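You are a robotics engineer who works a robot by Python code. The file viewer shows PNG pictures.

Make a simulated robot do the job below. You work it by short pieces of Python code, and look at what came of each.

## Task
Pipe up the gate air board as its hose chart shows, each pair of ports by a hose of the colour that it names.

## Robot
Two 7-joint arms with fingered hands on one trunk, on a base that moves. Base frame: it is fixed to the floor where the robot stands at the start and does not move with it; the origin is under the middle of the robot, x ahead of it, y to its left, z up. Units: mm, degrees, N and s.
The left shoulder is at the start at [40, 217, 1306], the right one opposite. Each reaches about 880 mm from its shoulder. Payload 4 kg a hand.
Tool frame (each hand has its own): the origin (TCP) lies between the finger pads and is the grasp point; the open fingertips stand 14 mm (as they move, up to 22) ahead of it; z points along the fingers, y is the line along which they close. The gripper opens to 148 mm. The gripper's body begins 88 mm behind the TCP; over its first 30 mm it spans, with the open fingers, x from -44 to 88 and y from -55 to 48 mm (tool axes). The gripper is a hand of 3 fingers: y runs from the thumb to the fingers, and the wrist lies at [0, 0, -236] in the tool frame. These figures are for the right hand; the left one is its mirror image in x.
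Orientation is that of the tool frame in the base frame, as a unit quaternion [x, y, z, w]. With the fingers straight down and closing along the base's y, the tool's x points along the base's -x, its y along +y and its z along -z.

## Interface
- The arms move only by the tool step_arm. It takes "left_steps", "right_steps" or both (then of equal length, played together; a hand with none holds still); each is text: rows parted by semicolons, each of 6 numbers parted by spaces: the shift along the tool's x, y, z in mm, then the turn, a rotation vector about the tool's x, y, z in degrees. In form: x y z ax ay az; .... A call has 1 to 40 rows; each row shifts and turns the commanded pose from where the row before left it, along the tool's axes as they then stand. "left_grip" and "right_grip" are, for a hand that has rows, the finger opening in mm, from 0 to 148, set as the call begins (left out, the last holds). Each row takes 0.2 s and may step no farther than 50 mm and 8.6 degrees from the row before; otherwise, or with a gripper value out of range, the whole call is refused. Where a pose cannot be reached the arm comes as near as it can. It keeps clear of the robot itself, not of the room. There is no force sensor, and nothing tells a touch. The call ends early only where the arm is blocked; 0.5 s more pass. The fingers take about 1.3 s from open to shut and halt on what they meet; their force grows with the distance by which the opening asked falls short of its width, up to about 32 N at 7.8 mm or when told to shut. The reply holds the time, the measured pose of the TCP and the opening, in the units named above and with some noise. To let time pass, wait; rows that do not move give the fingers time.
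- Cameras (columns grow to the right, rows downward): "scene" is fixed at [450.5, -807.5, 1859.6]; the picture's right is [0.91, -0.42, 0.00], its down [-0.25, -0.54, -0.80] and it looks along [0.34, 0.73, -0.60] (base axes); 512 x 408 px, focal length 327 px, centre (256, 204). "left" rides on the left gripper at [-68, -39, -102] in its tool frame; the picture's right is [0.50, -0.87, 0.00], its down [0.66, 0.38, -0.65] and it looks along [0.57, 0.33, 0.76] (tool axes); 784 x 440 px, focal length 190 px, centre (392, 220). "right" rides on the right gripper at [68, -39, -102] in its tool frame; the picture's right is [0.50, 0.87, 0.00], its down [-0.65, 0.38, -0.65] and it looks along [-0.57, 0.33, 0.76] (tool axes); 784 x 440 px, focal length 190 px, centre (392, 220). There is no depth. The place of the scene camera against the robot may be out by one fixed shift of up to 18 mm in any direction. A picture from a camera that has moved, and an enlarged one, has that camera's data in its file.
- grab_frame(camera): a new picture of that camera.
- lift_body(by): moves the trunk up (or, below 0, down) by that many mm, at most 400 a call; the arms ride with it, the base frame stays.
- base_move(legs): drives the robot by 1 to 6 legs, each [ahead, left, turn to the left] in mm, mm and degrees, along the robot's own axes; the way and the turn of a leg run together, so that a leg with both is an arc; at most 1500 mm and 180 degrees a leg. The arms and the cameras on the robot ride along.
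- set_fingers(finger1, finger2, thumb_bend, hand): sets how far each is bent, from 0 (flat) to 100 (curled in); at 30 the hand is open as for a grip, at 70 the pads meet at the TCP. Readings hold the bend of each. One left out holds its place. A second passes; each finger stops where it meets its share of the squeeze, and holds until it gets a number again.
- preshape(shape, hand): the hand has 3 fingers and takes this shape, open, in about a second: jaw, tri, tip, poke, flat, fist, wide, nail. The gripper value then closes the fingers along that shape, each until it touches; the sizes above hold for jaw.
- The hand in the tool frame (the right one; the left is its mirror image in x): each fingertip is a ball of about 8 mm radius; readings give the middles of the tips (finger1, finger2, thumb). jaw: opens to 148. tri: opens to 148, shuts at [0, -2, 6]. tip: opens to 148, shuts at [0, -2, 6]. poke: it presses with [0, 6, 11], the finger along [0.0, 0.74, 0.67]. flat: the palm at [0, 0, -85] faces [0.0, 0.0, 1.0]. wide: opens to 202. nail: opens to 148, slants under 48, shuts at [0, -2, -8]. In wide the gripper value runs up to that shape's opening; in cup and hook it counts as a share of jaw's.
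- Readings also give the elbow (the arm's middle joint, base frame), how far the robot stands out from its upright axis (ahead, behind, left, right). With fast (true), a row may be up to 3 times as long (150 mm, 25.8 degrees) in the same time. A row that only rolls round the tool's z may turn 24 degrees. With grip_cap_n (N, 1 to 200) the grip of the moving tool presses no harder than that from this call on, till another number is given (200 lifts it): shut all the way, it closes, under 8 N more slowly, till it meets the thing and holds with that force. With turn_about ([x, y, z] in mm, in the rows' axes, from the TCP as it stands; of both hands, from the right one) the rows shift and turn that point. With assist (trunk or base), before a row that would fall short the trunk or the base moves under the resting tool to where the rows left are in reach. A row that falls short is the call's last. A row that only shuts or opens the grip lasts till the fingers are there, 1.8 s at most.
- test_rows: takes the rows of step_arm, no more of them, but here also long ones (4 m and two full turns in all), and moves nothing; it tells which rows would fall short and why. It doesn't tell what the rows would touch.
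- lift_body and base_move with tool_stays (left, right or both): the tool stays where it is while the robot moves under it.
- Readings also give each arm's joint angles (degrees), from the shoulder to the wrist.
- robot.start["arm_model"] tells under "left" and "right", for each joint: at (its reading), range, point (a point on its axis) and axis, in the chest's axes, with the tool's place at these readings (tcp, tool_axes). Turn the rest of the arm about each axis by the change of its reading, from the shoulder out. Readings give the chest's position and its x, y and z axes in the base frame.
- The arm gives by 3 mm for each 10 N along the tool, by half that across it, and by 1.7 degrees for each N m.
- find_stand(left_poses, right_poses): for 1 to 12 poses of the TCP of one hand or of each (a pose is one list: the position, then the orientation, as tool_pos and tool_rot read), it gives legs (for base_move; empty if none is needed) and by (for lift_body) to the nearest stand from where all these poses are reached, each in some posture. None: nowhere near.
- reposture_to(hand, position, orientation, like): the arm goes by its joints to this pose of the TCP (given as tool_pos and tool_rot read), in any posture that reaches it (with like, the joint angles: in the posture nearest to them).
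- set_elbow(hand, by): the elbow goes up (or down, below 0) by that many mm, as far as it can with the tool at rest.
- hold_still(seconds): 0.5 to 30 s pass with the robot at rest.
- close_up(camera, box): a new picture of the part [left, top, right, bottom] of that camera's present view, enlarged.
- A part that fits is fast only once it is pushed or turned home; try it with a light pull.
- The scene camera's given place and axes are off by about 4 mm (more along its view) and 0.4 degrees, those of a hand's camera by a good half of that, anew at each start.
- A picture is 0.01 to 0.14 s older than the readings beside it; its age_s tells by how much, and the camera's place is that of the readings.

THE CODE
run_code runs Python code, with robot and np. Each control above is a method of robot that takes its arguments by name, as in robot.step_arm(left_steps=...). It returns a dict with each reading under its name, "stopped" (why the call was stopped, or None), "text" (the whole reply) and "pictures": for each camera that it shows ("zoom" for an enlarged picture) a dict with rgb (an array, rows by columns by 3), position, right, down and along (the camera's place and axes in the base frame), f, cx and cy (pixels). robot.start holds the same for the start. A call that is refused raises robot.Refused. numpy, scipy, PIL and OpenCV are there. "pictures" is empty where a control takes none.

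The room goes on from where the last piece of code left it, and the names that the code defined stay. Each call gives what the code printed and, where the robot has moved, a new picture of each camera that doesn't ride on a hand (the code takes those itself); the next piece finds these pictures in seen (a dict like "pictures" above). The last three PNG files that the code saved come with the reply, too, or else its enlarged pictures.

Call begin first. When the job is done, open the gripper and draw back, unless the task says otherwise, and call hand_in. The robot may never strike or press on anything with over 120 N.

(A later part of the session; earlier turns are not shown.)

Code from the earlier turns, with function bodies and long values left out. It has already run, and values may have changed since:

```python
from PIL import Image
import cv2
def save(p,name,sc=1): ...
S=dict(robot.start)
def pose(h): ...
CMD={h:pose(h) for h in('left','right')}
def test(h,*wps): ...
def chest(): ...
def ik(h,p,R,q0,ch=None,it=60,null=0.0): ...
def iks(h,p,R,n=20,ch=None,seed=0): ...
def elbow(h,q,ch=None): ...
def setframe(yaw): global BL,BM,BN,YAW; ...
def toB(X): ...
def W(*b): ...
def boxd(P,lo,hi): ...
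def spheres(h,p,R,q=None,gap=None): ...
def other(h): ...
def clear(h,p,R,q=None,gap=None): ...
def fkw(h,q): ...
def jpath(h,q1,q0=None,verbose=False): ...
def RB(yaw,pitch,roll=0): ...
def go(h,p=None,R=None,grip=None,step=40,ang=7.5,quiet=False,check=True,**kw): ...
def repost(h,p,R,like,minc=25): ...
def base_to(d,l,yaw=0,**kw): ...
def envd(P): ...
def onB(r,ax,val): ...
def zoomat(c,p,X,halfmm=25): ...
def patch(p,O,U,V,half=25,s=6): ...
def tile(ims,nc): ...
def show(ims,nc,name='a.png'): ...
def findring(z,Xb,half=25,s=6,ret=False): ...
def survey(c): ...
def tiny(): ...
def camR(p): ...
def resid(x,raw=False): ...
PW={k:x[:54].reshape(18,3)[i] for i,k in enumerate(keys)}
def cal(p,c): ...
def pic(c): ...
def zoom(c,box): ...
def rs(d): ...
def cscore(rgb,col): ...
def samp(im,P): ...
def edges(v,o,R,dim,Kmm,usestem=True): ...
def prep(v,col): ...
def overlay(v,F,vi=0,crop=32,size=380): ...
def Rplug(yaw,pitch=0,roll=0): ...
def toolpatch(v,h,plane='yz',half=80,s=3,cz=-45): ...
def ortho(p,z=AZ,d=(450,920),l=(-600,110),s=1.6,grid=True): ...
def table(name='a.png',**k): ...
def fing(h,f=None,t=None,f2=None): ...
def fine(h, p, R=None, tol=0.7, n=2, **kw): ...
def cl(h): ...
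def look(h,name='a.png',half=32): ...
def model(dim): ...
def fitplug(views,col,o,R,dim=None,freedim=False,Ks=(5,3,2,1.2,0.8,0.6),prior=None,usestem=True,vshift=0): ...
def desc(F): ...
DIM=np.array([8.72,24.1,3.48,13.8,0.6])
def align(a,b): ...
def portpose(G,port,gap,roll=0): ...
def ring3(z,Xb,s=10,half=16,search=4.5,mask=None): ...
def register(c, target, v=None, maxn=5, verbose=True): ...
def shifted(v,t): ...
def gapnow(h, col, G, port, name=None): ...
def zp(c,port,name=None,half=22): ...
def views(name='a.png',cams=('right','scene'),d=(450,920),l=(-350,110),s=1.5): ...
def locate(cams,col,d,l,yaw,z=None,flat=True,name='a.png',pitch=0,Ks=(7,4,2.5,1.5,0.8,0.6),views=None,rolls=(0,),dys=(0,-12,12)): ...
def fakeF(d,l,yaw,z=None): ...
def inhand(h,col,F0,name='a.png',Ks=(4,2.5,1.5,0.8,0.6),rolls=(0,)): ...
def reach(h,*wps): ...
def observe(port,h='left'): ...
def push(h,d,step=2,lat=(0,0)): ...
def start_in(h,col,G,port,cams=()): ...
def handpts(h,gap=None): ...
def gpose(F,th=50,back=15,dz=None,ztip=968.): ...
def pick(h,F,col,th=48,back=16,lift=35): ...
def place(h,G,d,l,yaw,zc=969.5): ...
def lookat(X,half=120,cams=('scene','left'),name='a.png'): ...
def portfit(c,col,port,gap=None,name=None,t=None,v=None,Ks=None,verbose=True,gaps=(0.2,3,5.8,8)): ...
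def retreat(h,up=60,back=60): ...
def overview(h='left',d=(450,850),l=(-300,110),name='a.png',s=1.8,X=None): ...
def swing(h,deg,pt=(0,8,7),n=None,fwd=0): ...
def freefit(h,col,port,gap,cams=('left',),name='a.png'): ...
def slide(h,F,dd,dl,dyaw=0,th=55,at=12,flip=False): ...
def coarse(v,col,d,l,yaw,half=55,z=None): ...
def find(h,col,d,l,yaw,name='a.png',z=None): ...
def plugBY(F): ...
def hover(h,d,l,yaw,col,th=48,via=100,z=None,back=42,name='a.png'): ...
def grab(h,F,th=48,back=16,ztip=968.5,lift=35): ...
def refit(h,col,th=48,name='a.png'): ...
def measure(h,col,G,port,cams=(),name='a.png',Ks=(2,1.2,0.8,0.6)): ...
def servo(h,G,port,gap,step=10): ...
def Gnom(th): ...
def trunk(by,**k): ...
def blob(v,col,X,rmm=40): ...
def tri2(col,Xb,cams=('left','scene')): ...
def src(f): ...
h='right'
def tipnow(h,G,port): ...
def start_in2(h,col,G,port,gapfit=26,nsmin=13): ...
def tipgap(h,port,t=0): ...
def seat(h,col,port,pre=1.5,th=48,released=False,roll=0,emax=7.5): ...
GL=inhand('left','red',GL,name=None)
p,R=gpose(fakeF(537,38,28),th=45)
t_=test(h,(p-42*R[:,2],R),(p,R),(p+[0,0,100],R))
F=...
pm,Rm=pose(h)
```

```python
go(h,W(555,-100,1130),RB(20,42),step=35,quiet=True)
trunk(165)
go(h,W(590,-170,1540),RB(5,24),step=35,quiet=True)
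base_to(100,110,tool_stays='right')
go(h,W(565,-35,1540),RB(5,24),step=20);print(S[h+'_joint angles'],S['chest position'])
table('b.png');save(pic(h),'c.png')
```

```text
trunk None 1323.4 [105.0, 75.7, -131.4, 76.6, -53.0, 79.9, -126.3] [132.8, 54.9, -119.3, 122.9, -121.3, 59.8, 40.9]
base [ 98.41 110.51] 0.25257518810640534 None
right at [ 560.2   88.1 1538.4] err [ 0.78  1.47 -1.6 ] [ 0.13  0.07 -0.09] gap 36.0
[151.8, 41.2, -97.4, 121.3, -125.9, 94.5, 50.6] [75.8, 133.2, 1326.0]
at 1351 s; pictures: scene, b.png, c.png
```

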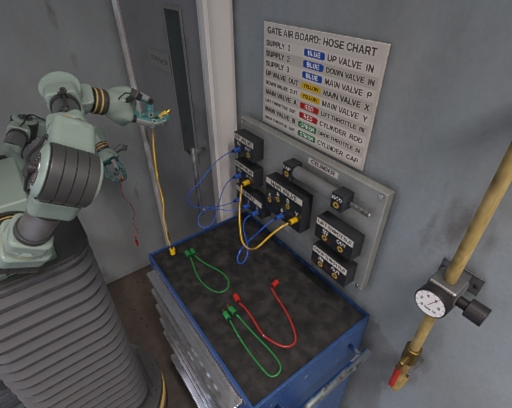

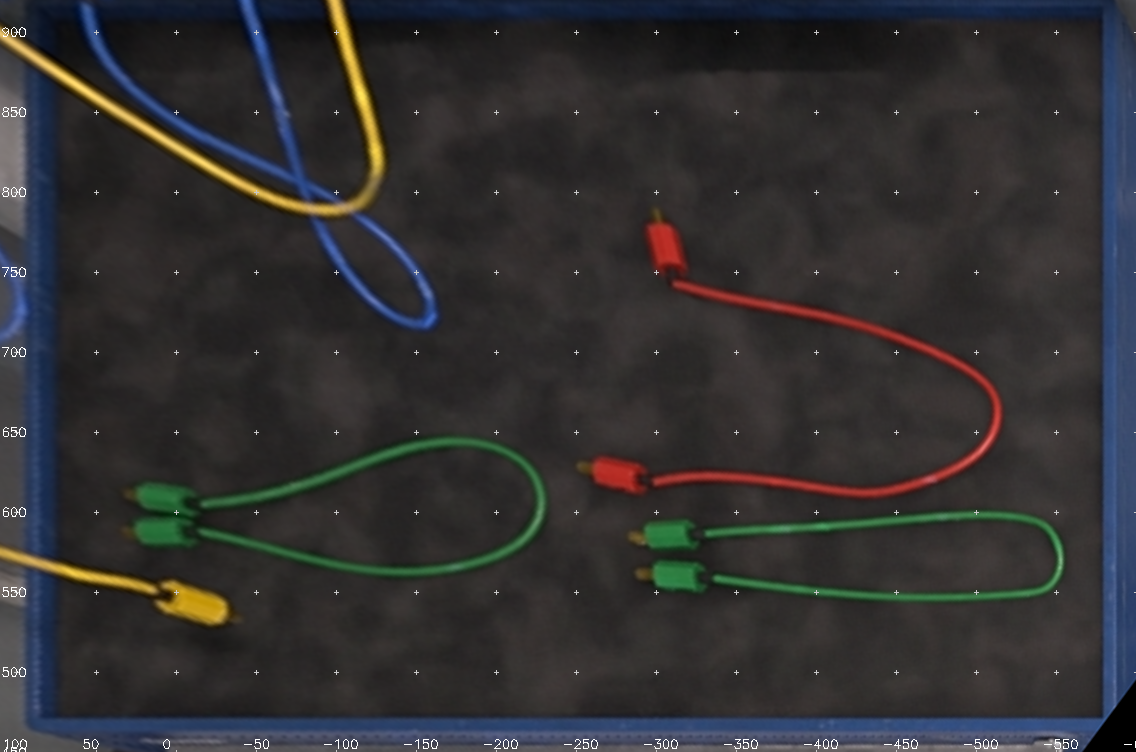

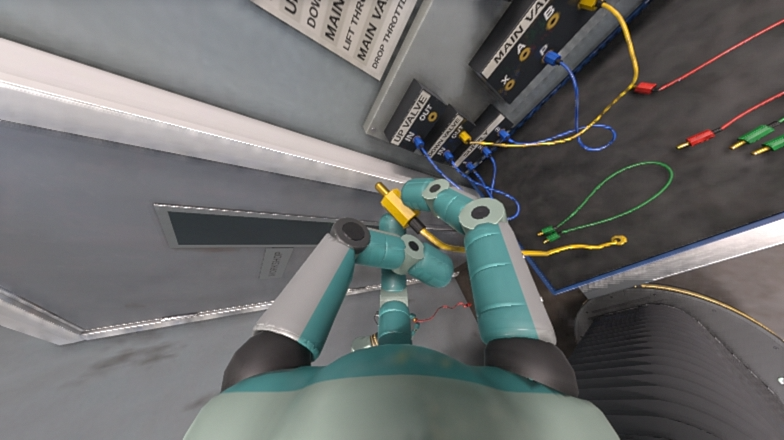

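```python
go(h,W(572,-15,1485),RB(5,24),step=12,quiet=True)
go(h,W(570,-25,1458),RB(5,24),step=10,quiet=True)
go(h,W(570,-130,1410),RB(5,28),step=18,quiet=True)
go(h,W(590,-230,1310),RB(0,38),step=24,quiet=True)
G=refit(h,'yellow',50);ROLL=0
go(h,W(680,-220,1240),RB(0,48),step=24,quiet=True)
go(h,*portpose(G,'X',90),step=20);table('b.png');save(pic(h),'c.png');print(S[h+'_joint angles'])
```

```text
inhand th=52.1 side=-0.7 back=14.7 dx=1.0 tips above axis=1.1 ot=[ 1.04 -5.02 16.39] n=[50] ns=[27] inl=48 med=0.04
right at [ 762.4    5.3 1212.9] err [ 0.12  1.04 -0.97] [-0.02 -0.3  -0.03] gap 36.0
[116.2, 45.8, -115.7, 99.5, -125.5, 68.9, 42.5]
at 1369 s; pictures: scene, a.png, b.png, c.png
```

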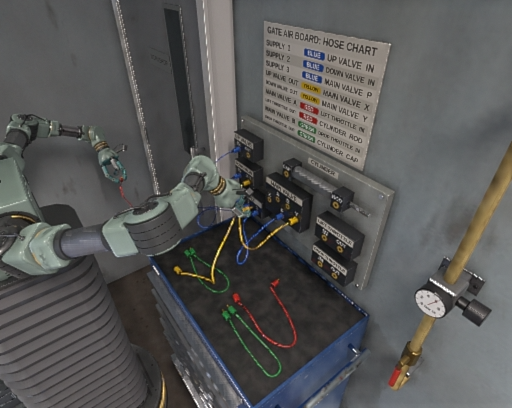

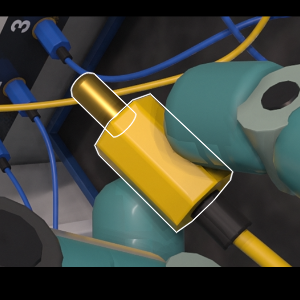

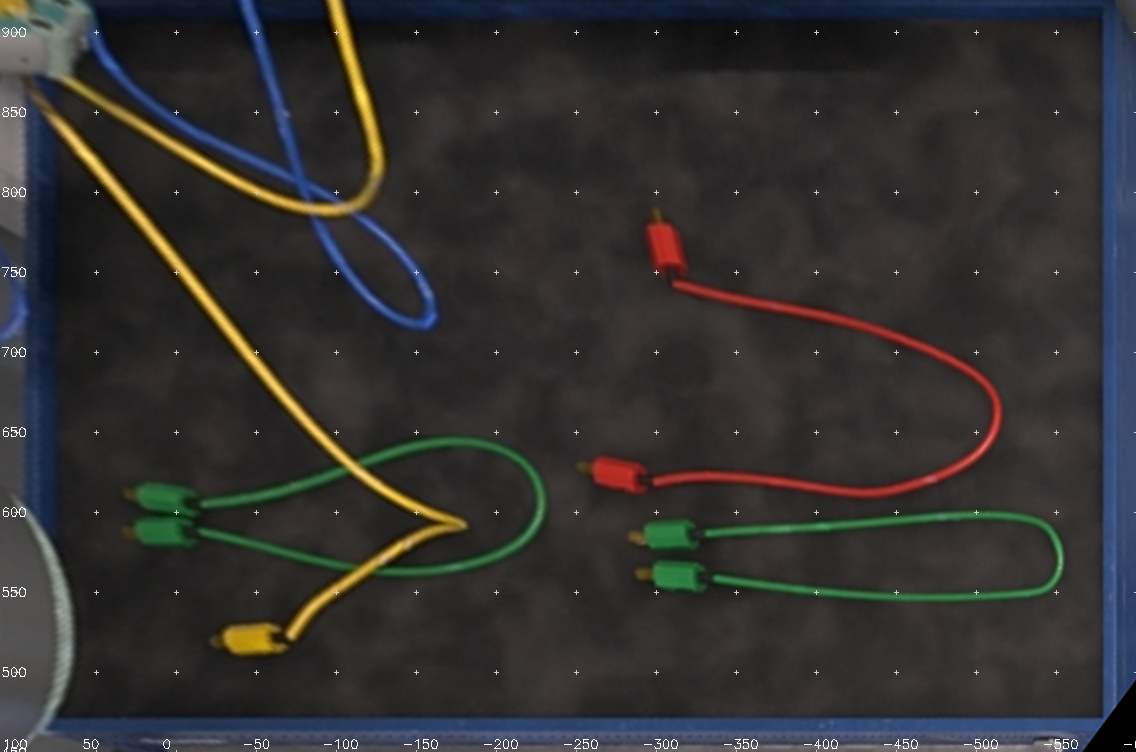

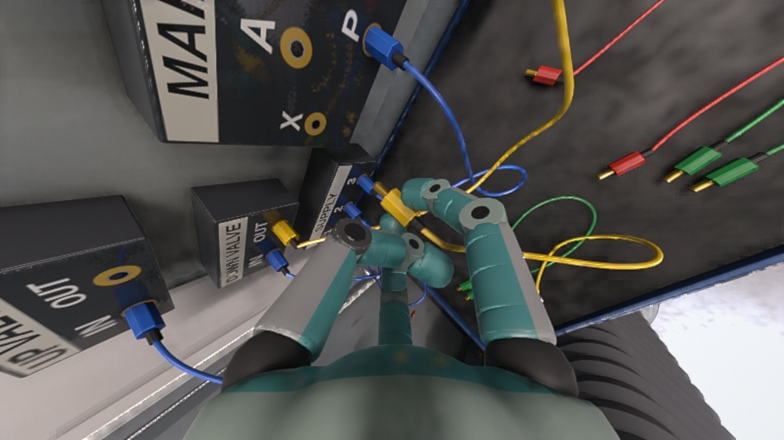

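```python
G=inhand(h,'yellow',G,rolls=(0,-12,12),name=None)
go(h,*portpose(G,'X',45),step=18,quiet=True);G=measure(h,'yellow',G,'X')
G=start_in2(h,'yellow',G,'X');print(cl(h))
```

```text
inhand th=51.8 side=-0.9 back=17.0 dx=1.3 tips above axis=0.9 ot=[ 1.27 -6.86 17.72] n=[52] ns=[31] inl=49 med=0.04
tip-port [-30.76   1.76  -0.97] (own [-30.76   1.76  -0.97]) yaw -0.0 up 1.4 th 53.2 n [61] ns [32] med 0.07 t [1.3 0.7 0.2]
tip-port [-12.39   0.05   0.69] (own [-12.39   0.05   0.69]) yaw -0.9 up 0.6 th 53.7 n [54] ns [31] med 0.05 t [ 0.6  0.9 -0.7]
tip [-3.2  0.8  0.3]
tip [-1.   0.6  0.3]
push 5.0 err [ 2.1  0.  -0.1]; push 4.5 err [-0.1 -1.  -0.6]; 
[236. 259.  16.  56. 430. 592.]
at 1375 s; pictures: scene, a.png
```

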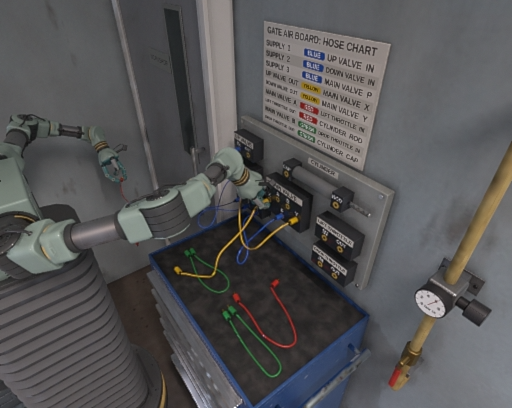

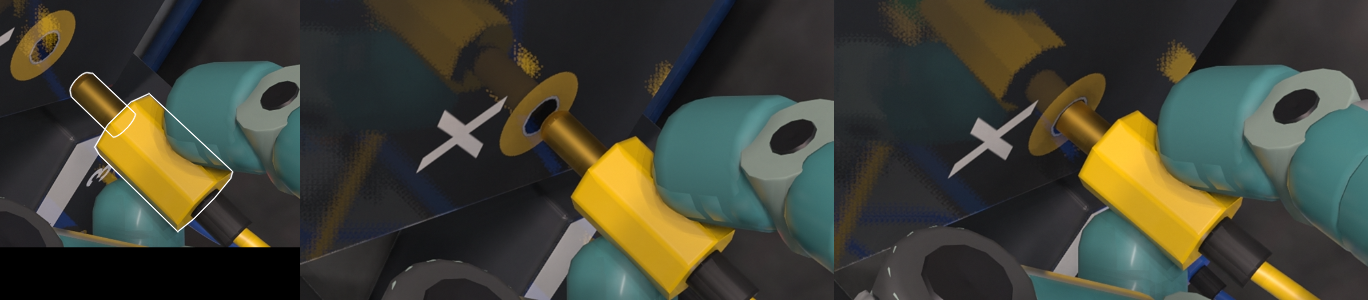

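```python
push(h,2.5);push(h,1.5);print(tipnow(h,G,'X')[0])
F=seat(h,'yellow','X',pre=1.0,th=48,emax=6.5)
```

```text
push 2.5 err [-0.3 -0.1  0.2]; push 1.5 err [-0.9 -0.9  1.2]; [ 7.81 -2.09  3.34]
push 1.0 err [ 0.3  1.4 -0.6]; X right front-port [-6.69 -0.51 -0.46] yaw/up [1.81 2.94] n [57] inl 54 t [0.78 0.4  1.18]
push 10.0 err [-0.7 -0.2 -1.1]; gap -1.3 (38) tips 10.1 | push 3.0 err [1.1 0.8 1.9]; gap -1.2 (41) tips 7.5 | push 2.5 err [-2.5 -0.1 -1.8]; gap -4.5 (39) tips 7.7 | push 2.0 err [-1.8 -0.8  0.7]; gap -3.3 (36) tips 4.4 | push 2.0 err [-4.  -0.2  2.6]; gap -3.3 (38) tips 6.1 | 
X right front-port [ 0.09 -0.01 -0.01] yaw/up [-0.08  0.24] n [48] inl 47 t [ 0.45 -0.08  1.38]
X SEATED
at 1390 s; pictures: scene, a.png
```

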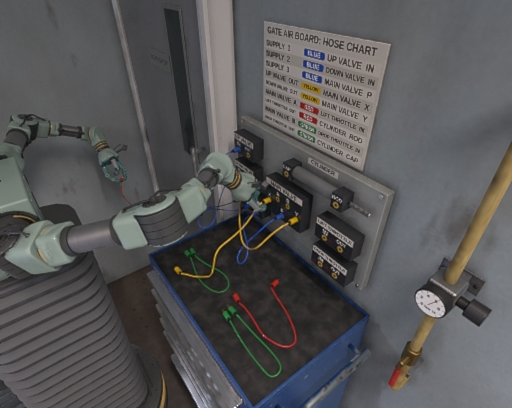

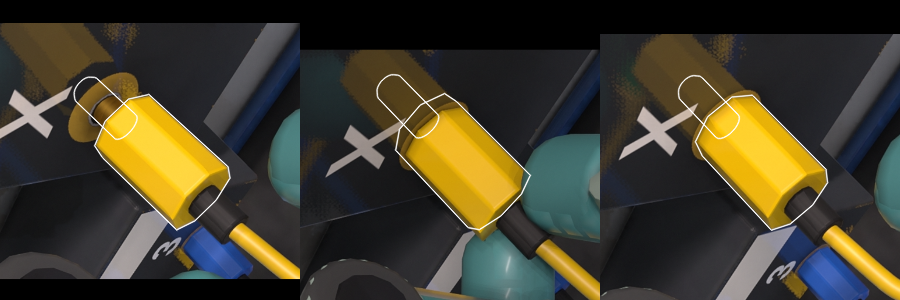

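```python
retreat(h,up=70,back=60)
p,R=gpose(fakeF(521,-35,90),th=46);ph=p-42*R[:,2]
wps=[(W(600,-180,1300),RB(40,48)),(W(520,-100,1160),RB(85,48)),(ph,R),(p,R)]
print(test(h,*wps)[:300])
for w in wps[:2]: go(h,*w,quiet=True)
F=hover(h,521,-35,90,'yellow',th=46,via=0);print(plugBY(F));lookat((521,-45,970),half=80,cams=('scene','right'),name='b.png')
```

```text
every row is in reach
right fingertips at the last pose, as now bent (base frame): [[545.0, 66.0, 968.0], [502.0, 56.0, 968.0], [532.0, 20.0, 988.0]]
coarse [519.  -35.9  93.1]
o=[519.51 -38.89 967.19] yaw=95.5 pitch=2.3 roll=0.8 n=[81] ns=[26] rms=0.10 med=0.03 inl 66
joints [85.5, 62.2, -112.6, 108.7, -67.3, 44.9, -81.6] clear [ 29.  52. 238. 278. 453. 622.]
(np.float64(519.5112850571654), np.float64(-38.88681001128621), np.float64(95.5337092805689))
at 1398 s; pictures: scene, a.png, b.png
```

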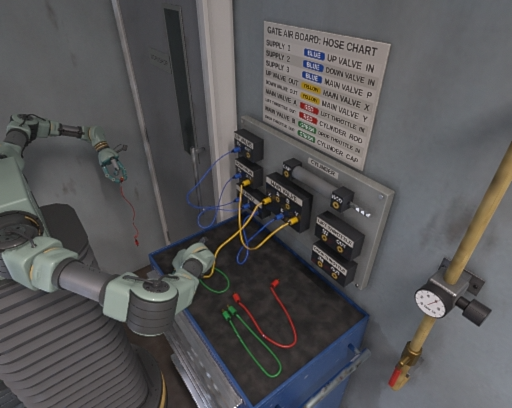

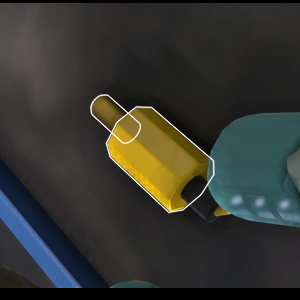

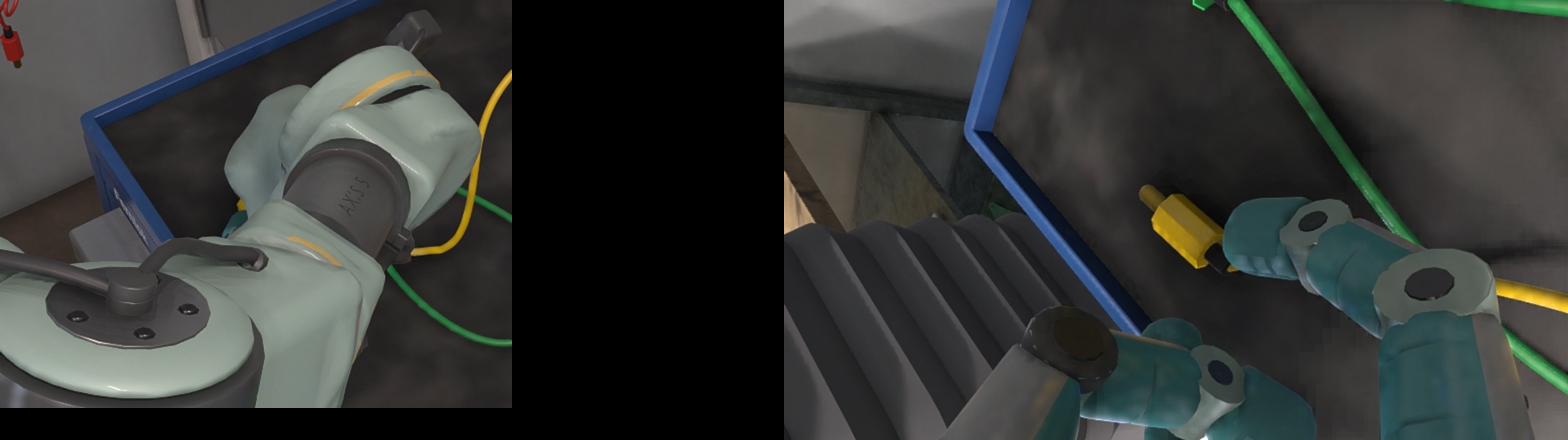

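```python
ROLL=12;Gn=Gnom(50)
p,R=gpose(F,th=45,back=15,ztip=968.5)
wps=[(p,R),(p+[0,0,110],R),(W(560,-80,1220),RB(55,46)),(W(650,-70,1320),RB(5,46)),portpose(Gn,'UO',90,ROLL),portpose(Gn,'UO',0,ROLL)]
t_=test(h,*wps);print(t_[:400]);print([clear(h,*w).round() for w in wps])
assert 'every row' in t_
G=pick(h,F,'yellow',th=45,back=15);print(S[h+'_fingertips'])
for w in wps[1:4]: go(h,*w,step=25,ang=6,quiet=True)
G=inhand(h,'yellow',G,rolls=(0,-12,12));t=np.array(S[h+'_fingertips'][:2]);print(np.linalg.norm(t[0]-t[1]),t)
go(h,*portpose(G,'UO',90,ROLL),step=20);save(pic(h),'c.png');print(S[h+'_joint angles'])
```

```text
every row is in reach
right fingertips at the last pose, as now bent (base frame): [[823.0, 121.0, 1317.0], [813.0, 163.0, 1327.0], [779.0, 129.0, 1345.0]]
[array([  1.,  24., 236., 277., 477., 596.]), array([111., 134., 236., 277., 477., 592.]), array([240., 263., 241., 281., 517., 609.]), array([340., 363., 193., 222., 548., 567.]), array([350., 373., 104., 133., 540., 616.]), array([350., 373.,  14.,  55., 533., 648.])]
at grasp [ 0.81 -0.35  1.13] tips z [np.float64(967.8), np.float64(968.0)] pinch width 27.7 [0.85 4.45 6.05]
inhand th=46.5 side=-2.1 back=13.5 dx=-0.0 tips above axis=4.3 ot=[ 0.33 -2.34 18.48] n=[66] ns=[28] inl=47 med=0.10
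[[14.7, 3.7, 5.9], [-13.0, 5.2, 6.2], [0.5, 28.5, -38.9]]
inhand th=47.9 side=-0.4 back=18.2 dx=0.3 tips above axis=3.0 ot=[ 0.72 -6.3  20.73] n=[54] ns=[29] inl=49 med=0.07
27.10018450121696 [[ 14.1   5.2   6.3]
 [-13.    5.2   6.2]]
right at [ 734.9  123.2 1334.8] err [ 3.1   1.42 -0.39] [-0.14  0.3  -0.04] gap 37.0
[122.3, 35.9, -105.5, 96.3, -117.7, 73.4, 50.1]
at 1412 s; pictures: scene, a.png, c.png
```

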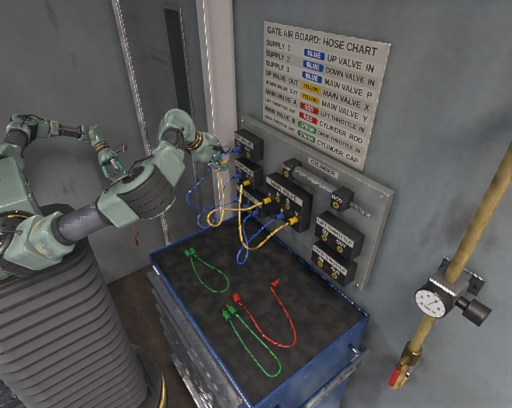

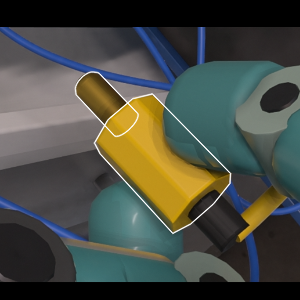

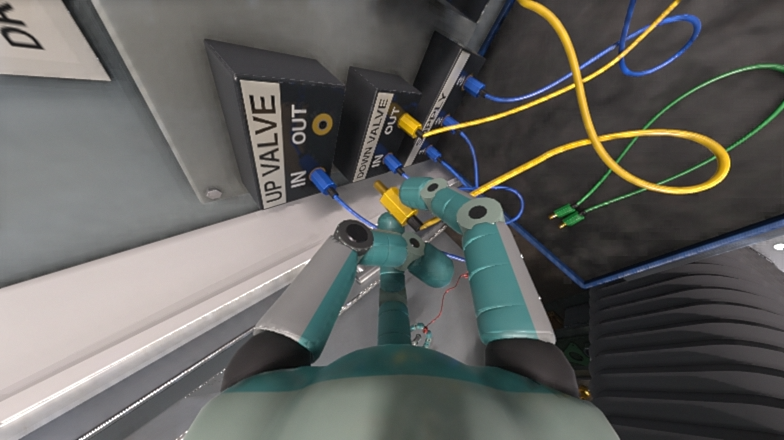

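```python
go(h,*portpose(G,'UO',45,ROLL),step=15,quiet=True);G=measure(h,'yellow',G,'UO')
G=start_in2(h,'yellow',G,'UO');print(cl(h))
```

```text
tip-port [-29.17   0.96  -0.45] (own [-29.17   0.96  -0.45]) yaw -0.0 up 0.4 th 48.6 n [55] ns [30] med 0.07 t [ 1.4 -0.4  0.4]
tip-port [-12.21   0.21  -0.17] (own [-12.21   0.21  -0.17]) yaw -0.1 up 0.3 th 48.4 n [55] ns [30] med 0.04 t [ 1.4 -0.7 -0. ]
tip [-3.8  0.7  0.1]
push 7.8 err [ 0.   0.1 -0.5]; resists

[358. 381.  21.  61. 491. 571.]
at 1418 s; pictures: scene, a.png
```

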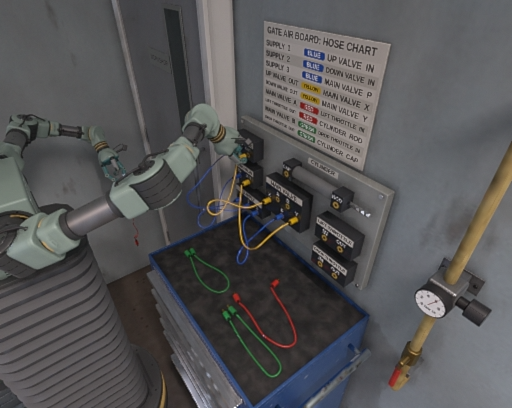

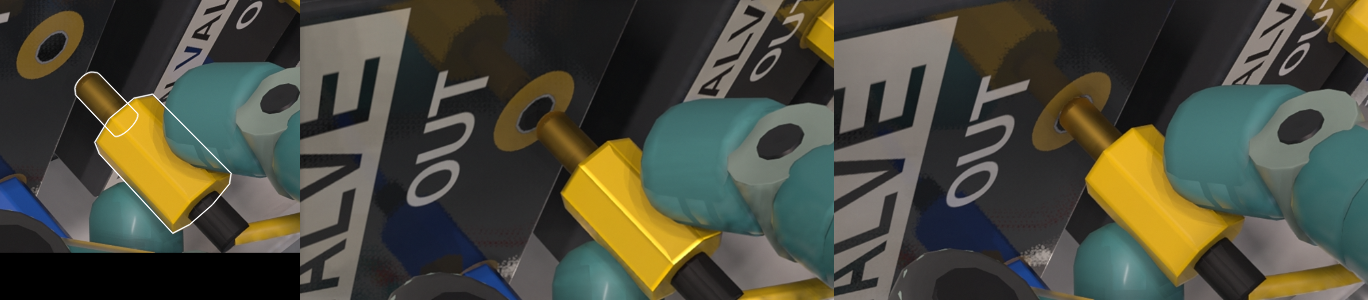

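```python
push(h,4);push(h,2.5);zp(h,'UO','a.png');print(tipnow(h,G,'UO')[0],S[h+'_fingertips'])
```

```text
push 4.0 err [-1.1  1.4  1.2]; push 2.5 err [-1.6  1.3  0.1]; [5.92 2.26 0.92] [[12.8, 9.8, 7.0], [-12.6, 8.5, 6.7], [-0.5, 28.3, -37.9]]
at 1419 s; pictures: scene, a.png
```

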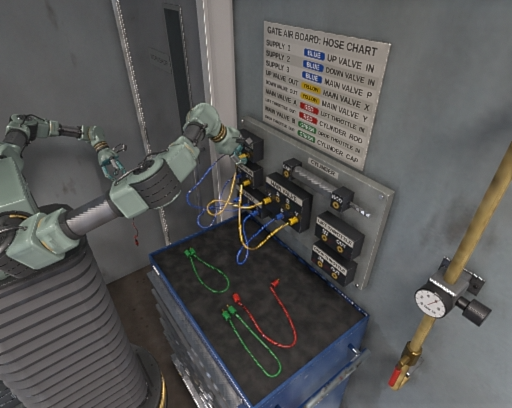

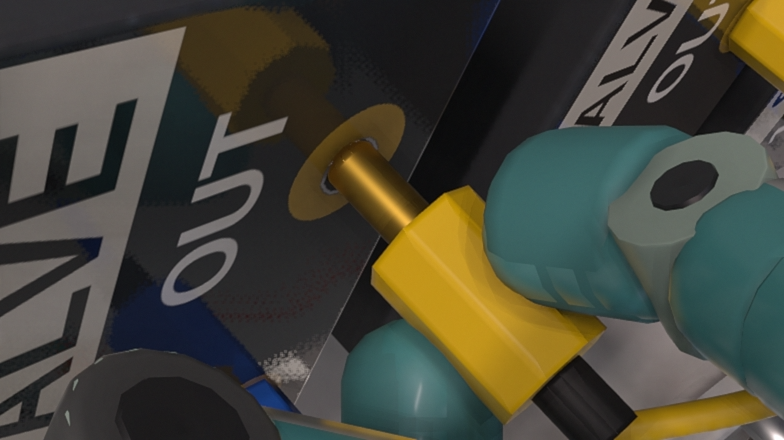

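```python
go(h,CMD[h][0]-19*BN,step=6,quiet=True);robot.hold_still(seconds=0.5)
G1=inhand(h,'yellow',G,rolls=(0,-12,12),name='b.png');print(S[h+'_fingertips'])
G1=measure(h,'yellow',G1,'UO')
for i in range(3):
    t,info=register(h,'UO',verbose=2)
```

```text
inhand th=52.6 side=2.9 back=14.3 dx=1.7 tips above axis=2.5 ot=[ 2.2  -4.09 16.2 ] n=[58] ns=[32] inl=56 med=0.04
[[13.7, 6.2, 6.1], [-14.1, 5.1, 5.0], [-0.5, 28.3, -37.9]]
tip-port [-9.97 -3.02  1.96] (own [-9.97 -3.02  1.96]) yaw -4.2 up 3.6 th 52.7 n [56] ns [32] med 0.05 t [-0.   1.6  0.8]
right shift [0.   1.61 0.84] [('UO', [np.float64(-1.63), np.float64(-0.85)], np.float64(9.507), 119)]
right shift [-0.01  1.6   0.85] [('UO', [np.float64(-1.63), np.float64(-0.85)], np.float64(9.506), 117)]
right shift [0.01 1.63 0.83] [('UO', [np.float64(-1.64), np.float64(-0.85)], np.float64(9.508), 120)]
at 1421 s; pictures: scene, b.png, a.png
```

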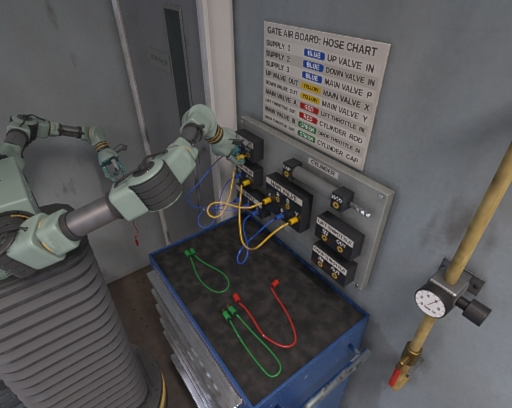

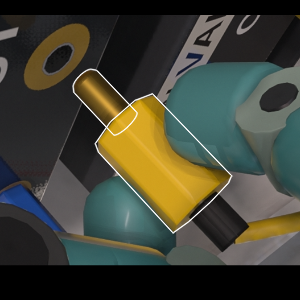

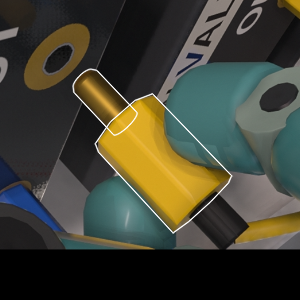

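```python
def Rc_(v): return np.column_stack([v['right'],v['down'],v['along']])
def tipnow(h,G,port):
    v0=G['views'][0];tc=Rc_(v0).T@(G['o']+DIM[3]*G['R'][:,0]-v0['position'])
    v=pic(h);t=register(h,port,v,verbose=False)[0]
    return toB(v['position']+t+Rc_(v)@tc-PW[port]),t
def start_in2(h,col,G,port,gapfit=25,nsmin=13):
    servo(h,G,port,gapfit);G1=measure(h,col,G,port,name=None);im=G1['im']
    if np.linalg.norm(G1['ot']-G['ot'])>3.5 or G1['ns'][0]<nsmin:
        G=G1;G1=measure(h,col,G,port,name=None);im=G1['im']
        if np.linalg.norm(G1['ot']-G['ot'])>1.2 or G1['ns'][0]<nsmin:
            show([G['im'],im],2);raise RuntimeError('fit unsteady')
    G=G1;tip=G['tip']
    for i in range(4):
        go(h,CMD[h][0]+W((-3.5-tip[0]),-tip[1]*0.9,-tip[2]*0.9),quiet=True,check=False,step=6);tip,t=tipnow(h,G,port);print('tip',tip.round(1))
        if np.abs(tip[1:]).max()<0.5: break
    z0=zp(h,port,half=22)
    push(h,-tip[0]+3.5,lat=(-tip[1]*0.7,-tip[2]*0.7));print(tipnow(h,G,port)[0].round(1),np.round(np.mean(S[h+'_fingertips'][:2],0),1))
    z=zp(h,port,half=22)
    Image.fromarray(np.hstack([im,cv2.resize(z0['rgb'],(534,300)),cv2.resize(z['rgb'],(534,300))])).save('a.png')
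    return G
G=start_in2(h,'yellow',G1,'UO')
```

```text
tip-port [-10.83   0.26   0.37] (own [-10.83   0.26   0.37]) yaw -0.8 up 0.7 th 53.6 n [59] ns [33] med 0.06 t [ 1.7 -0.4  0.3]
tip [-3.9  0.  -0.5]
push 7.4 err [3.2 0.8 0.3]; [ 3.  -0.2  0.9] [-0.2  5.6  5.6]
at 1424 s; pictures: scene, a.png
```

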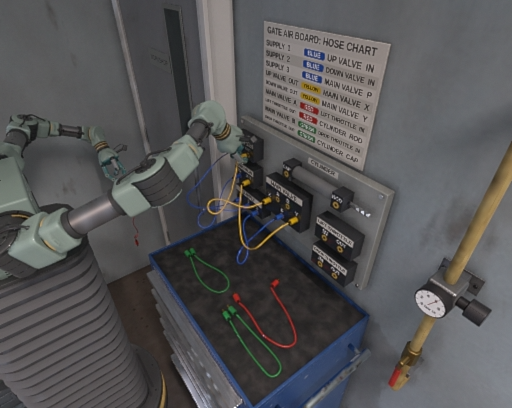

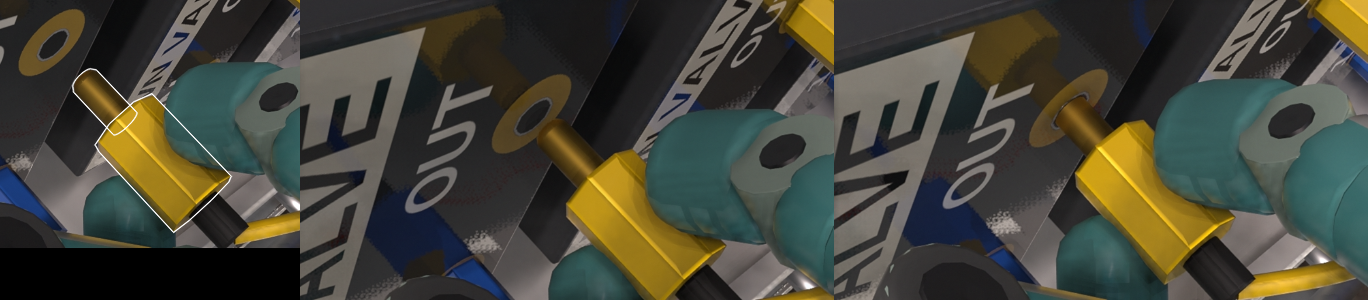

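```python
def pushchk(h,G,port,d):
    push(h,d);print(tipnow(h,G,port)[0].round(1),np.round(np.mean(S[h+'_fingertips'][:2],0),1))
pushchk(h,G,'UO',3);pushchk(h,G,'UO',2.5);zp(h,'UO','a.png')
```

```text
push 3.0 err [ 2.5 -0.2  0. ]; [ 4.8 -0.6  0.9] [-0.3  6.2  5.1]
push 2.5 err [ 2.3 -1.4 -0.5]; [ 8.1 -0.4  0.2] [-0.3  6.2  5.1]
at 1426 s; pictures: scene, a.png
```

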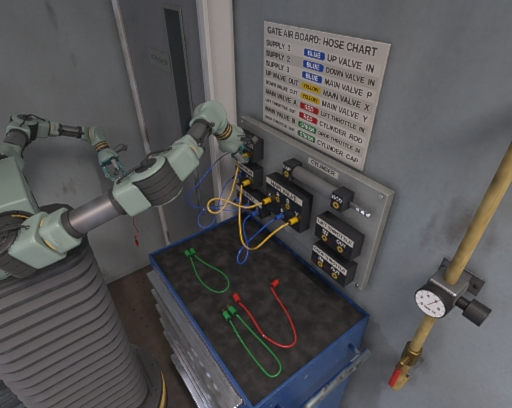

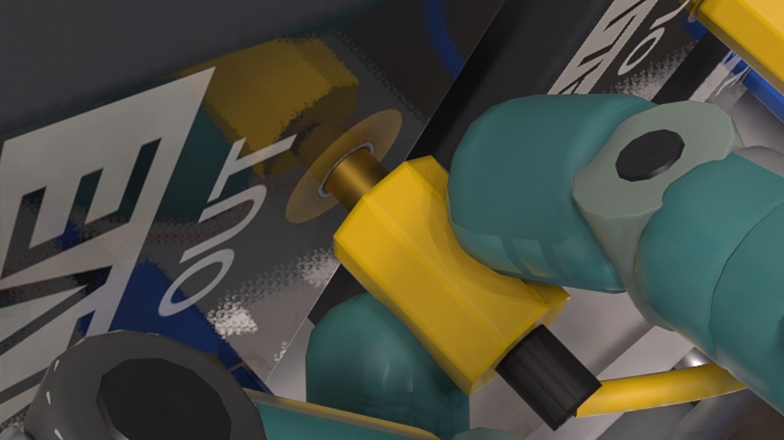

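```python
F=seat(h,'yellow','UO',pre=1.5,th=48,roll=12,emax=6.5)
```

```text
push 1.5 err [ 2.4  0.2 -0.6]; UO right front-port [-6.02  0.04 -0.18] yaw/up [0.26 0.48] n [56] inl 49 t [0.44 0.56 0.71]
push 10.0 err [-1.2 -1.1 -0.9]; gap -1.1 (41) tips 10.9 | push 3.0 err [ 1.1 -1.5 -0.5]; gap -1.0 (40) tips 8.8 | push 2.5 err [-1.4  1.2 -1. ]; gap -3.2 (36) tips 5.3 | push 2.0 err [-1.7 -1.1 -0.2]; gap -3.6 (39) tips 5.3 | push 2.0 err [-3.9  0.6  1.4]; gap -2.4 (41) tips 5.3 | push 2.0 err [-5.5 -1.   0.4]; gap -3.5 (40) tips 5.3 | push 2.0 err [-5.7  1.3  2.7]; gap -3.3 (39) tips 4.6 | 
UO right front-port [-0.62 -0.05 -0.41] yaw/up [-0.59  0.29] n [49] inl 44 t [0. 0. 0.]
UO SEATED
at 1445 s; pictures: scene, a.png
```

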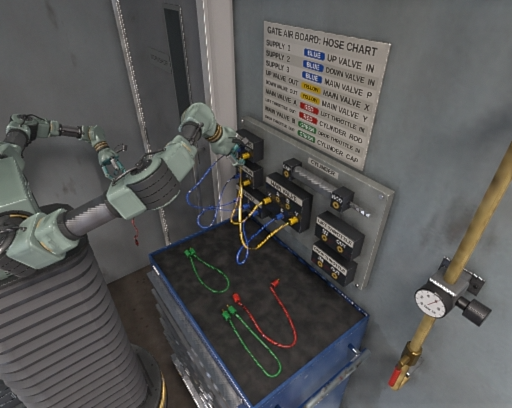

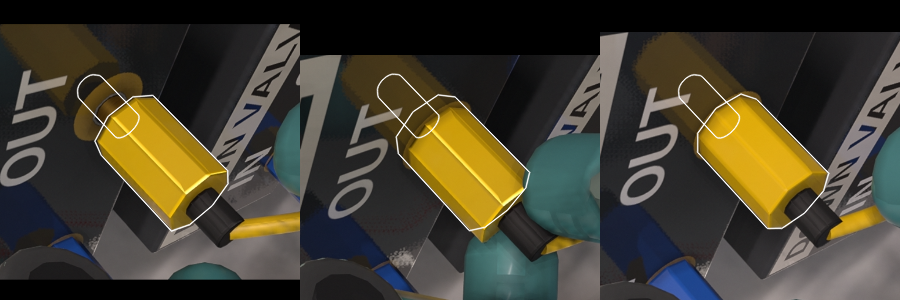

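```python
go(h,CMD[h][0]-60*BN-15*BL+[0,0,70],quiet=True)
go(h,W(540,-150,1400),RB(50,45),quiet=True)
go('left',CMD['left'][0]+40*BL,quiet=True,step=10)
base_to(100,-190)
print(S['right_joint angles'],cl('right'),cl('left'),toB(pose('left')[0]),toB(pose('right')[0]))
GL=inhand('left','red',GL,name=None)
go(h,W(560,-400,1120),RB(90,50),quiet=True)
overview(h,d=(450,800),l=(-580,-200),name='a.png',s=2.5)
```

```text
base [ 100.46 -192.02] 0.4525751881064064 None
[134.5, 70.8, -95.5, 112.0, -84.5, 85.7, -26.5] [421. 434. 282. 305. 250. 655.] [209. 219. 368. 206. 999. 655.] [ 535.81  297.5  1051.8 ] [ 544.87 -450.02 1400.2 ]
inhand th=94.7 side=4.3 back=13.1 dx=0.2 tips above axis=2.5 ot=[ 0.79 -8.26  7.08] n=[62] ns=[33] inl=49 med=0.06
at 1459 s; pictures: scene, a.png
```

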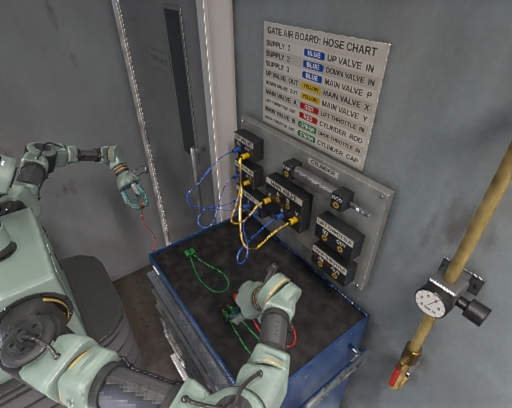

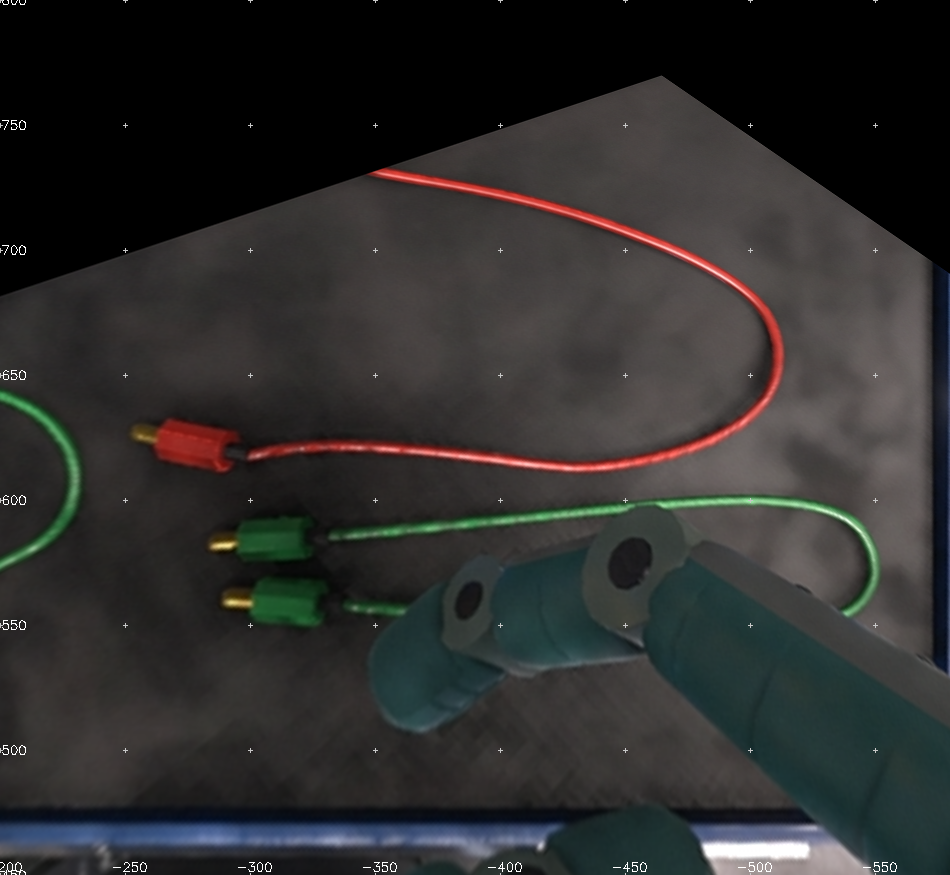

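```python
F=hover(h,559,-303,90,'green',th=55,via=0,back=45)
assert F['rms']<0.15 and abs(plugBY(F)[0]-559)<8
slide(h,F,-32,10,dyaw=8,th=55)
F=hover(h,583,-297,95,'green',th=45,via=0);print(plugBY(F));overview(h,d=(480,660),l=(-400,-220),name='b.png',s=3.5)
```

```text
coarse [ 559.8 -301.5   85.2]
o=[ 560.14 -303.16  967.43] yaw=86.9 pitch=1.6 roll=1.0 n=[86] ns=[32] rms=0.10 med=0.05 inl 77
joints [89.6, 52.0, -111.5, 107.1, -81.7, 49.1, -62.7] clear [ 40.  63. 201. 241. 257. 616.]
slide contact 4.0 [array([ 567.7, -315.7,  983.5]), array([ 549.4, -314.3,  984.3])]
coarse [ 584.3 -295.    91.2]
o=[ 583.94 -296.9   965.56] yaw=93.9 pitch=1.8 roll=-2.1 n=[83] ns=[27] rms=0.10 med=0.05 inl 72
joints [80.1, 50.8, -102.7, 93.7, -66.0, 55.6, -90.2] clear [ 32.  55. 170. 211. 208. 621.]
(np.float64(583.9425914374928), np.float64(-296.90191638252867), np.float64(93.91747912937998))
at 1474 s; pictures: scene, a.png, b.png
```

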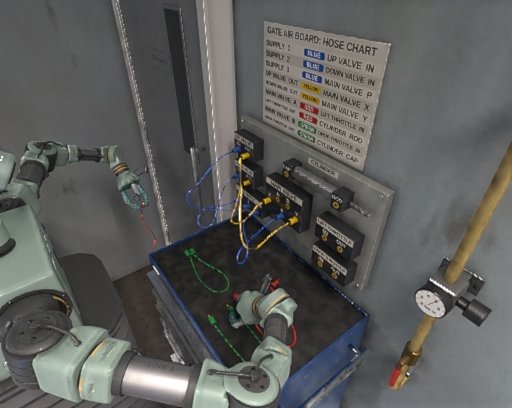

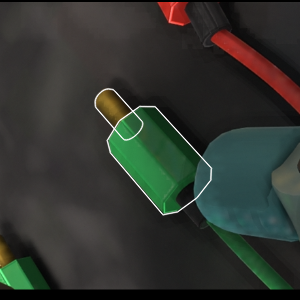

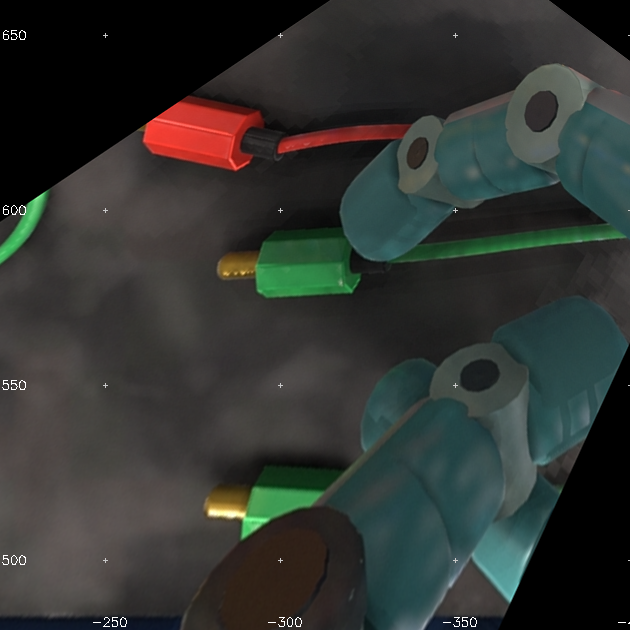

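```python
ROLL=0;Gn=Gnom(48)
p,R=gpose(F,th=45,back=15,ztip=968.5)
wps=[(p,R),(p+[0,0,90],R),(W(630,-350,1110),RB(50,46)),(W(700,-400,1110),RB(10,46)),portpose(Gn,'TI',90,ROLL),portpose(Gn,'TI',0,ROLL)]
t_=test(h,*wps);print(t_[:400]);print([clear(h,*w).round() for w in wps])
assert 'every row' in t_
G=pick(h,F,'green',th=45,back=15);print(S[h+'_fingertips'])
for w in wps[1:4]: go(h,*w,step=25,ang=6,quiet=True)
G=inhand(h,'green',G,rolls=(0,-12,12));t=np.array(S[h+'_fingertips'][:2]);print(np.linalg.norm(t[0]-t[1]),t)
go(h,*portpose(G,'TI',70,ROLL),step=20);save(pic(h),'c.png');print(S[h+'_joint angles']);table('b.png')
```

```text
every row is in reach
right fingertips at the last pose, as now bent (base frame): [[903.0, -250.0, 1101.0], [893.0, -208.0, 1101.0], [858.0, -238.0, 1123.0]]
[array([  1.,  24., 174., 214., 232., 599.]), array([ 91., 114., 174., 214., 232., 594.]), array([130., 153., 178., 218., 266., 625.]), array([130., 153., 141., 182., 220., 609.]), array([133., 156., 104., 144., 194., 622.]), array([133., 156.,  14.,  54., 174., 673.])]
at grasp [ 1.76 -0.78  1.53] tips z [np.float64(968.4), np.float64(969.0)] pinch width 27.0 [-0.1   4.85  6.9 ]
inhand th=46.3 side=3.2 back=14.6 dx=0.3 tips above axis=3.2 ot=[ 1.   -3.47 19.26] n=[53] ns=[29] inl=52 med=0.04
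[[13.4, 5.0, 6.6], [-13.6, 4.7, 7.2], [-0.2, 28.5, -38.4]]
inhand th=47.5 side=1.8 back=16.4 dx=0.9 tips above axis=2.0 ot=[ 1.13 -5.12 19.54] n=[53] ns=[29] inl=51 med=0.04
27.341177736154673 [[ 13.4   5.    6.6]
 [-13.9   6.2   7.5]]
right at [ 834.8 -243.5 1116.1] err [0.54 1.44 1.16] [ 0.16 -0.23  0.14] gap 36.9
[96.2, 43.7, -107.1, 101.6, -148.1, 66.7, 54.7]
at 1489 s; pictures: scene, a.png, c.png, b.png
```

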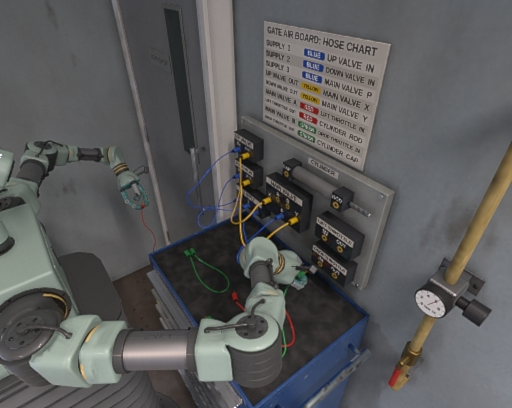

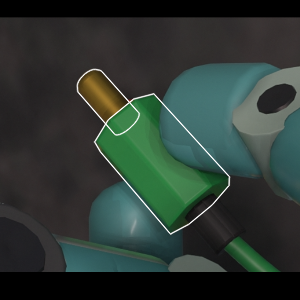

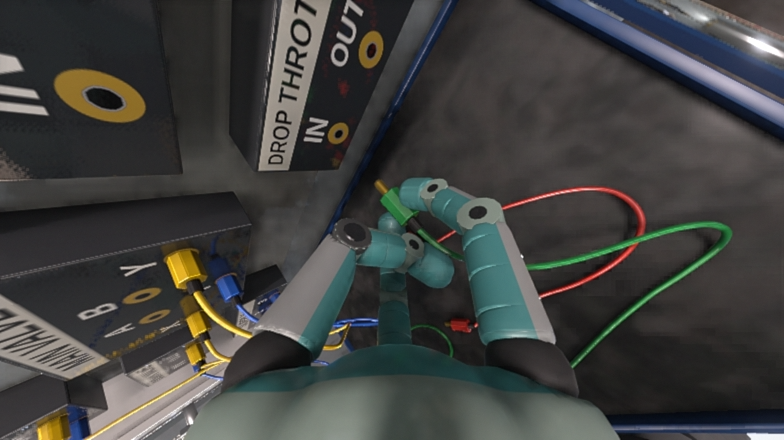

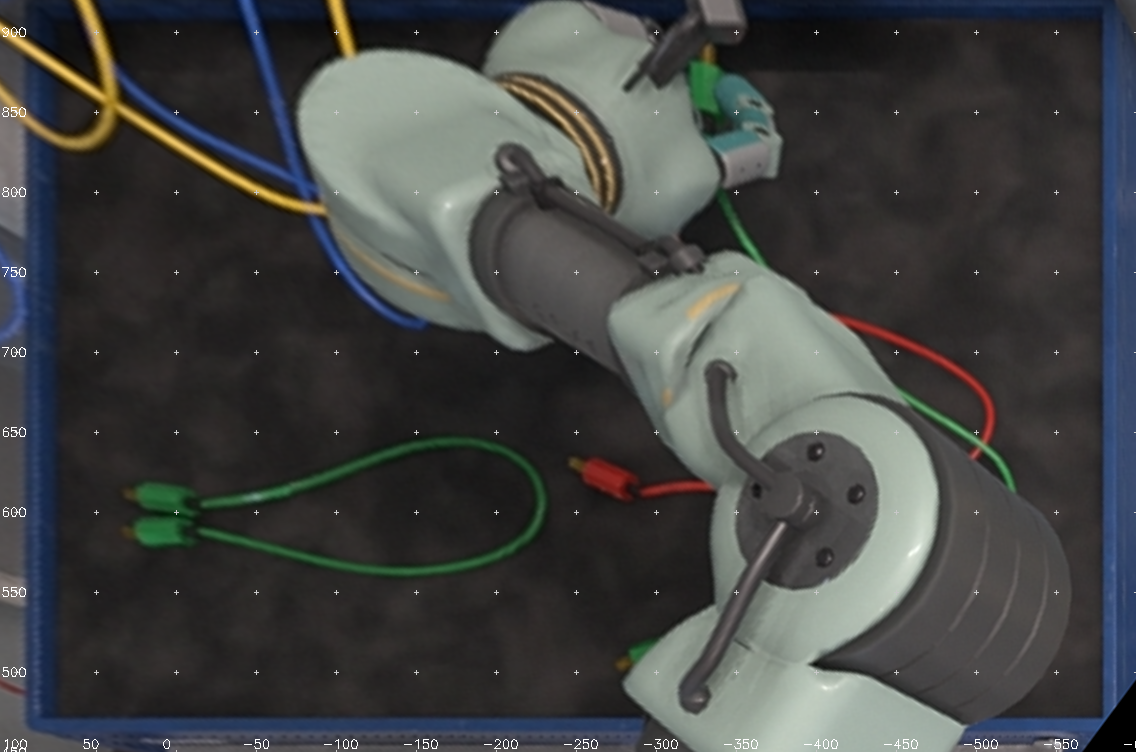

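```python
go(h,*portpose(G,'TI',45,ROLL),step=15,quiet=True);G=measure(h,'green',G,'TI')
G=start_in2(h,'green',G,'TI');print(cl(h))
```

```text
tip-port [-29.98   3.33   0.51] (own [-29.98   3.33   0.51]) yaw -0.4 up 1.2 th 48.5 n [50] ns [30] med 0.04 t [1.  0.5 2.5]
tip-port [-10.8    0.55  -0.24] (own [-10.8    0.55  -0.24]) yaw 0.2 up -0.1 th 48.6 n [40] ns [29] med 0.05 t [0.7 1.2 0.3]
tip [-3.8 -0.4 -0.6]
tip [-3.  -0.1  0. ]
push 6.5 err [0.8 2.8 0.1]; [ 3.   0.5 -0.1] [-0.2  5.6  7. ]
[139. 162.  18.  58. 172. 593.]
at 1495 s; pictures: scene, a.png
```

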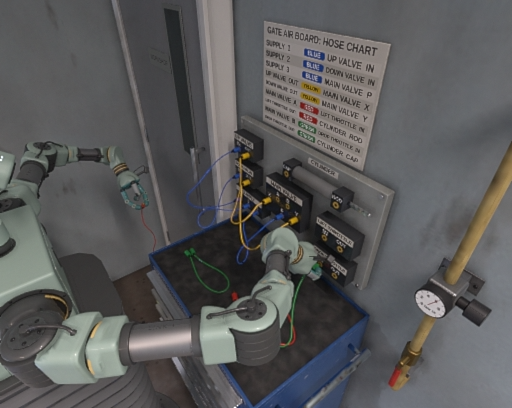

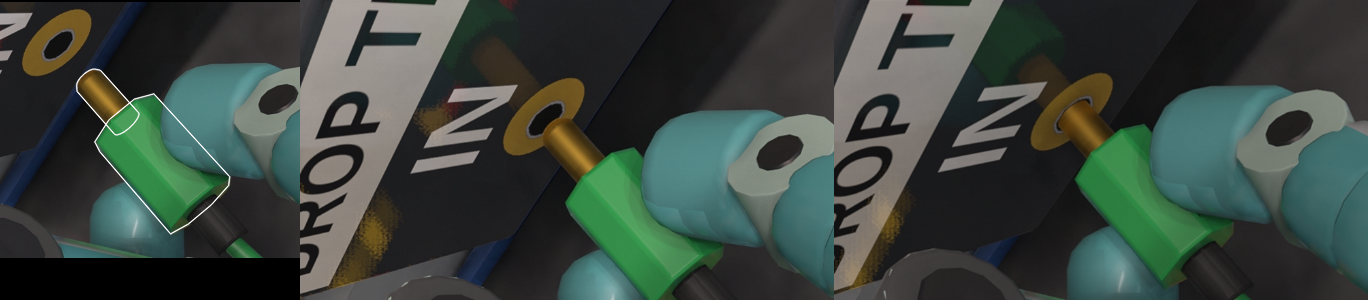

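```python
def finish(h,col,G,port,roll=0):
    y0=np.mean(S[h+'_fingertips'][:2],0)[1]
    for d in (3,2.5):
        pushchk(h,G,port,d)
        if np.mean(S[h+'_fingertips'][:2],0)[1]-y0>2.3:
            zp(h,port,'a.png');raise RuntimeError('fingers give')
    return seat(h,col,port,pre=1.5,th=48,roll=roll,emax=6.5)
F=finish(h,'green',G,'TI')
```

```text
push 3.0 err [0.7 2.7 0.5]; [ 5.3  0.2 -0.2] [0.2 6.  6.8]
push 2.5 err [-0.2  2.7 -0.2]; [ 6.9  0.3 -0.4] [0.1 6.4 6.7]
push 1.5 err [0.7 2.5 0.2]; TI right front-port [-6.45 -0.06 -0.9 ] yaw/up [0.62 5.03] n [27] inl 27 t [ 0.   -0.24  1.65]
push 10.0 err [-2.7  2.   0.6]; gap 3.9 (34) tips 10.5 | push 3.0 err [-3.   1.7  0. ]; gap 2.8 (43) tips 9.1 | push 2.5 err [-2.2  1.9  0. ]; gap 0.4 (42) tips 6.6 | push 1.5 err [-5.8  2.2 -1.9]; 
TI right front-port [ 0.05  0.43 -0.09] yaw/up [-0.34 -0.24] n [54] inl 44 t [ 0.81  0.29 -0.03]
TI SEATED
at 1510 s; pictures: scene, a.png
```

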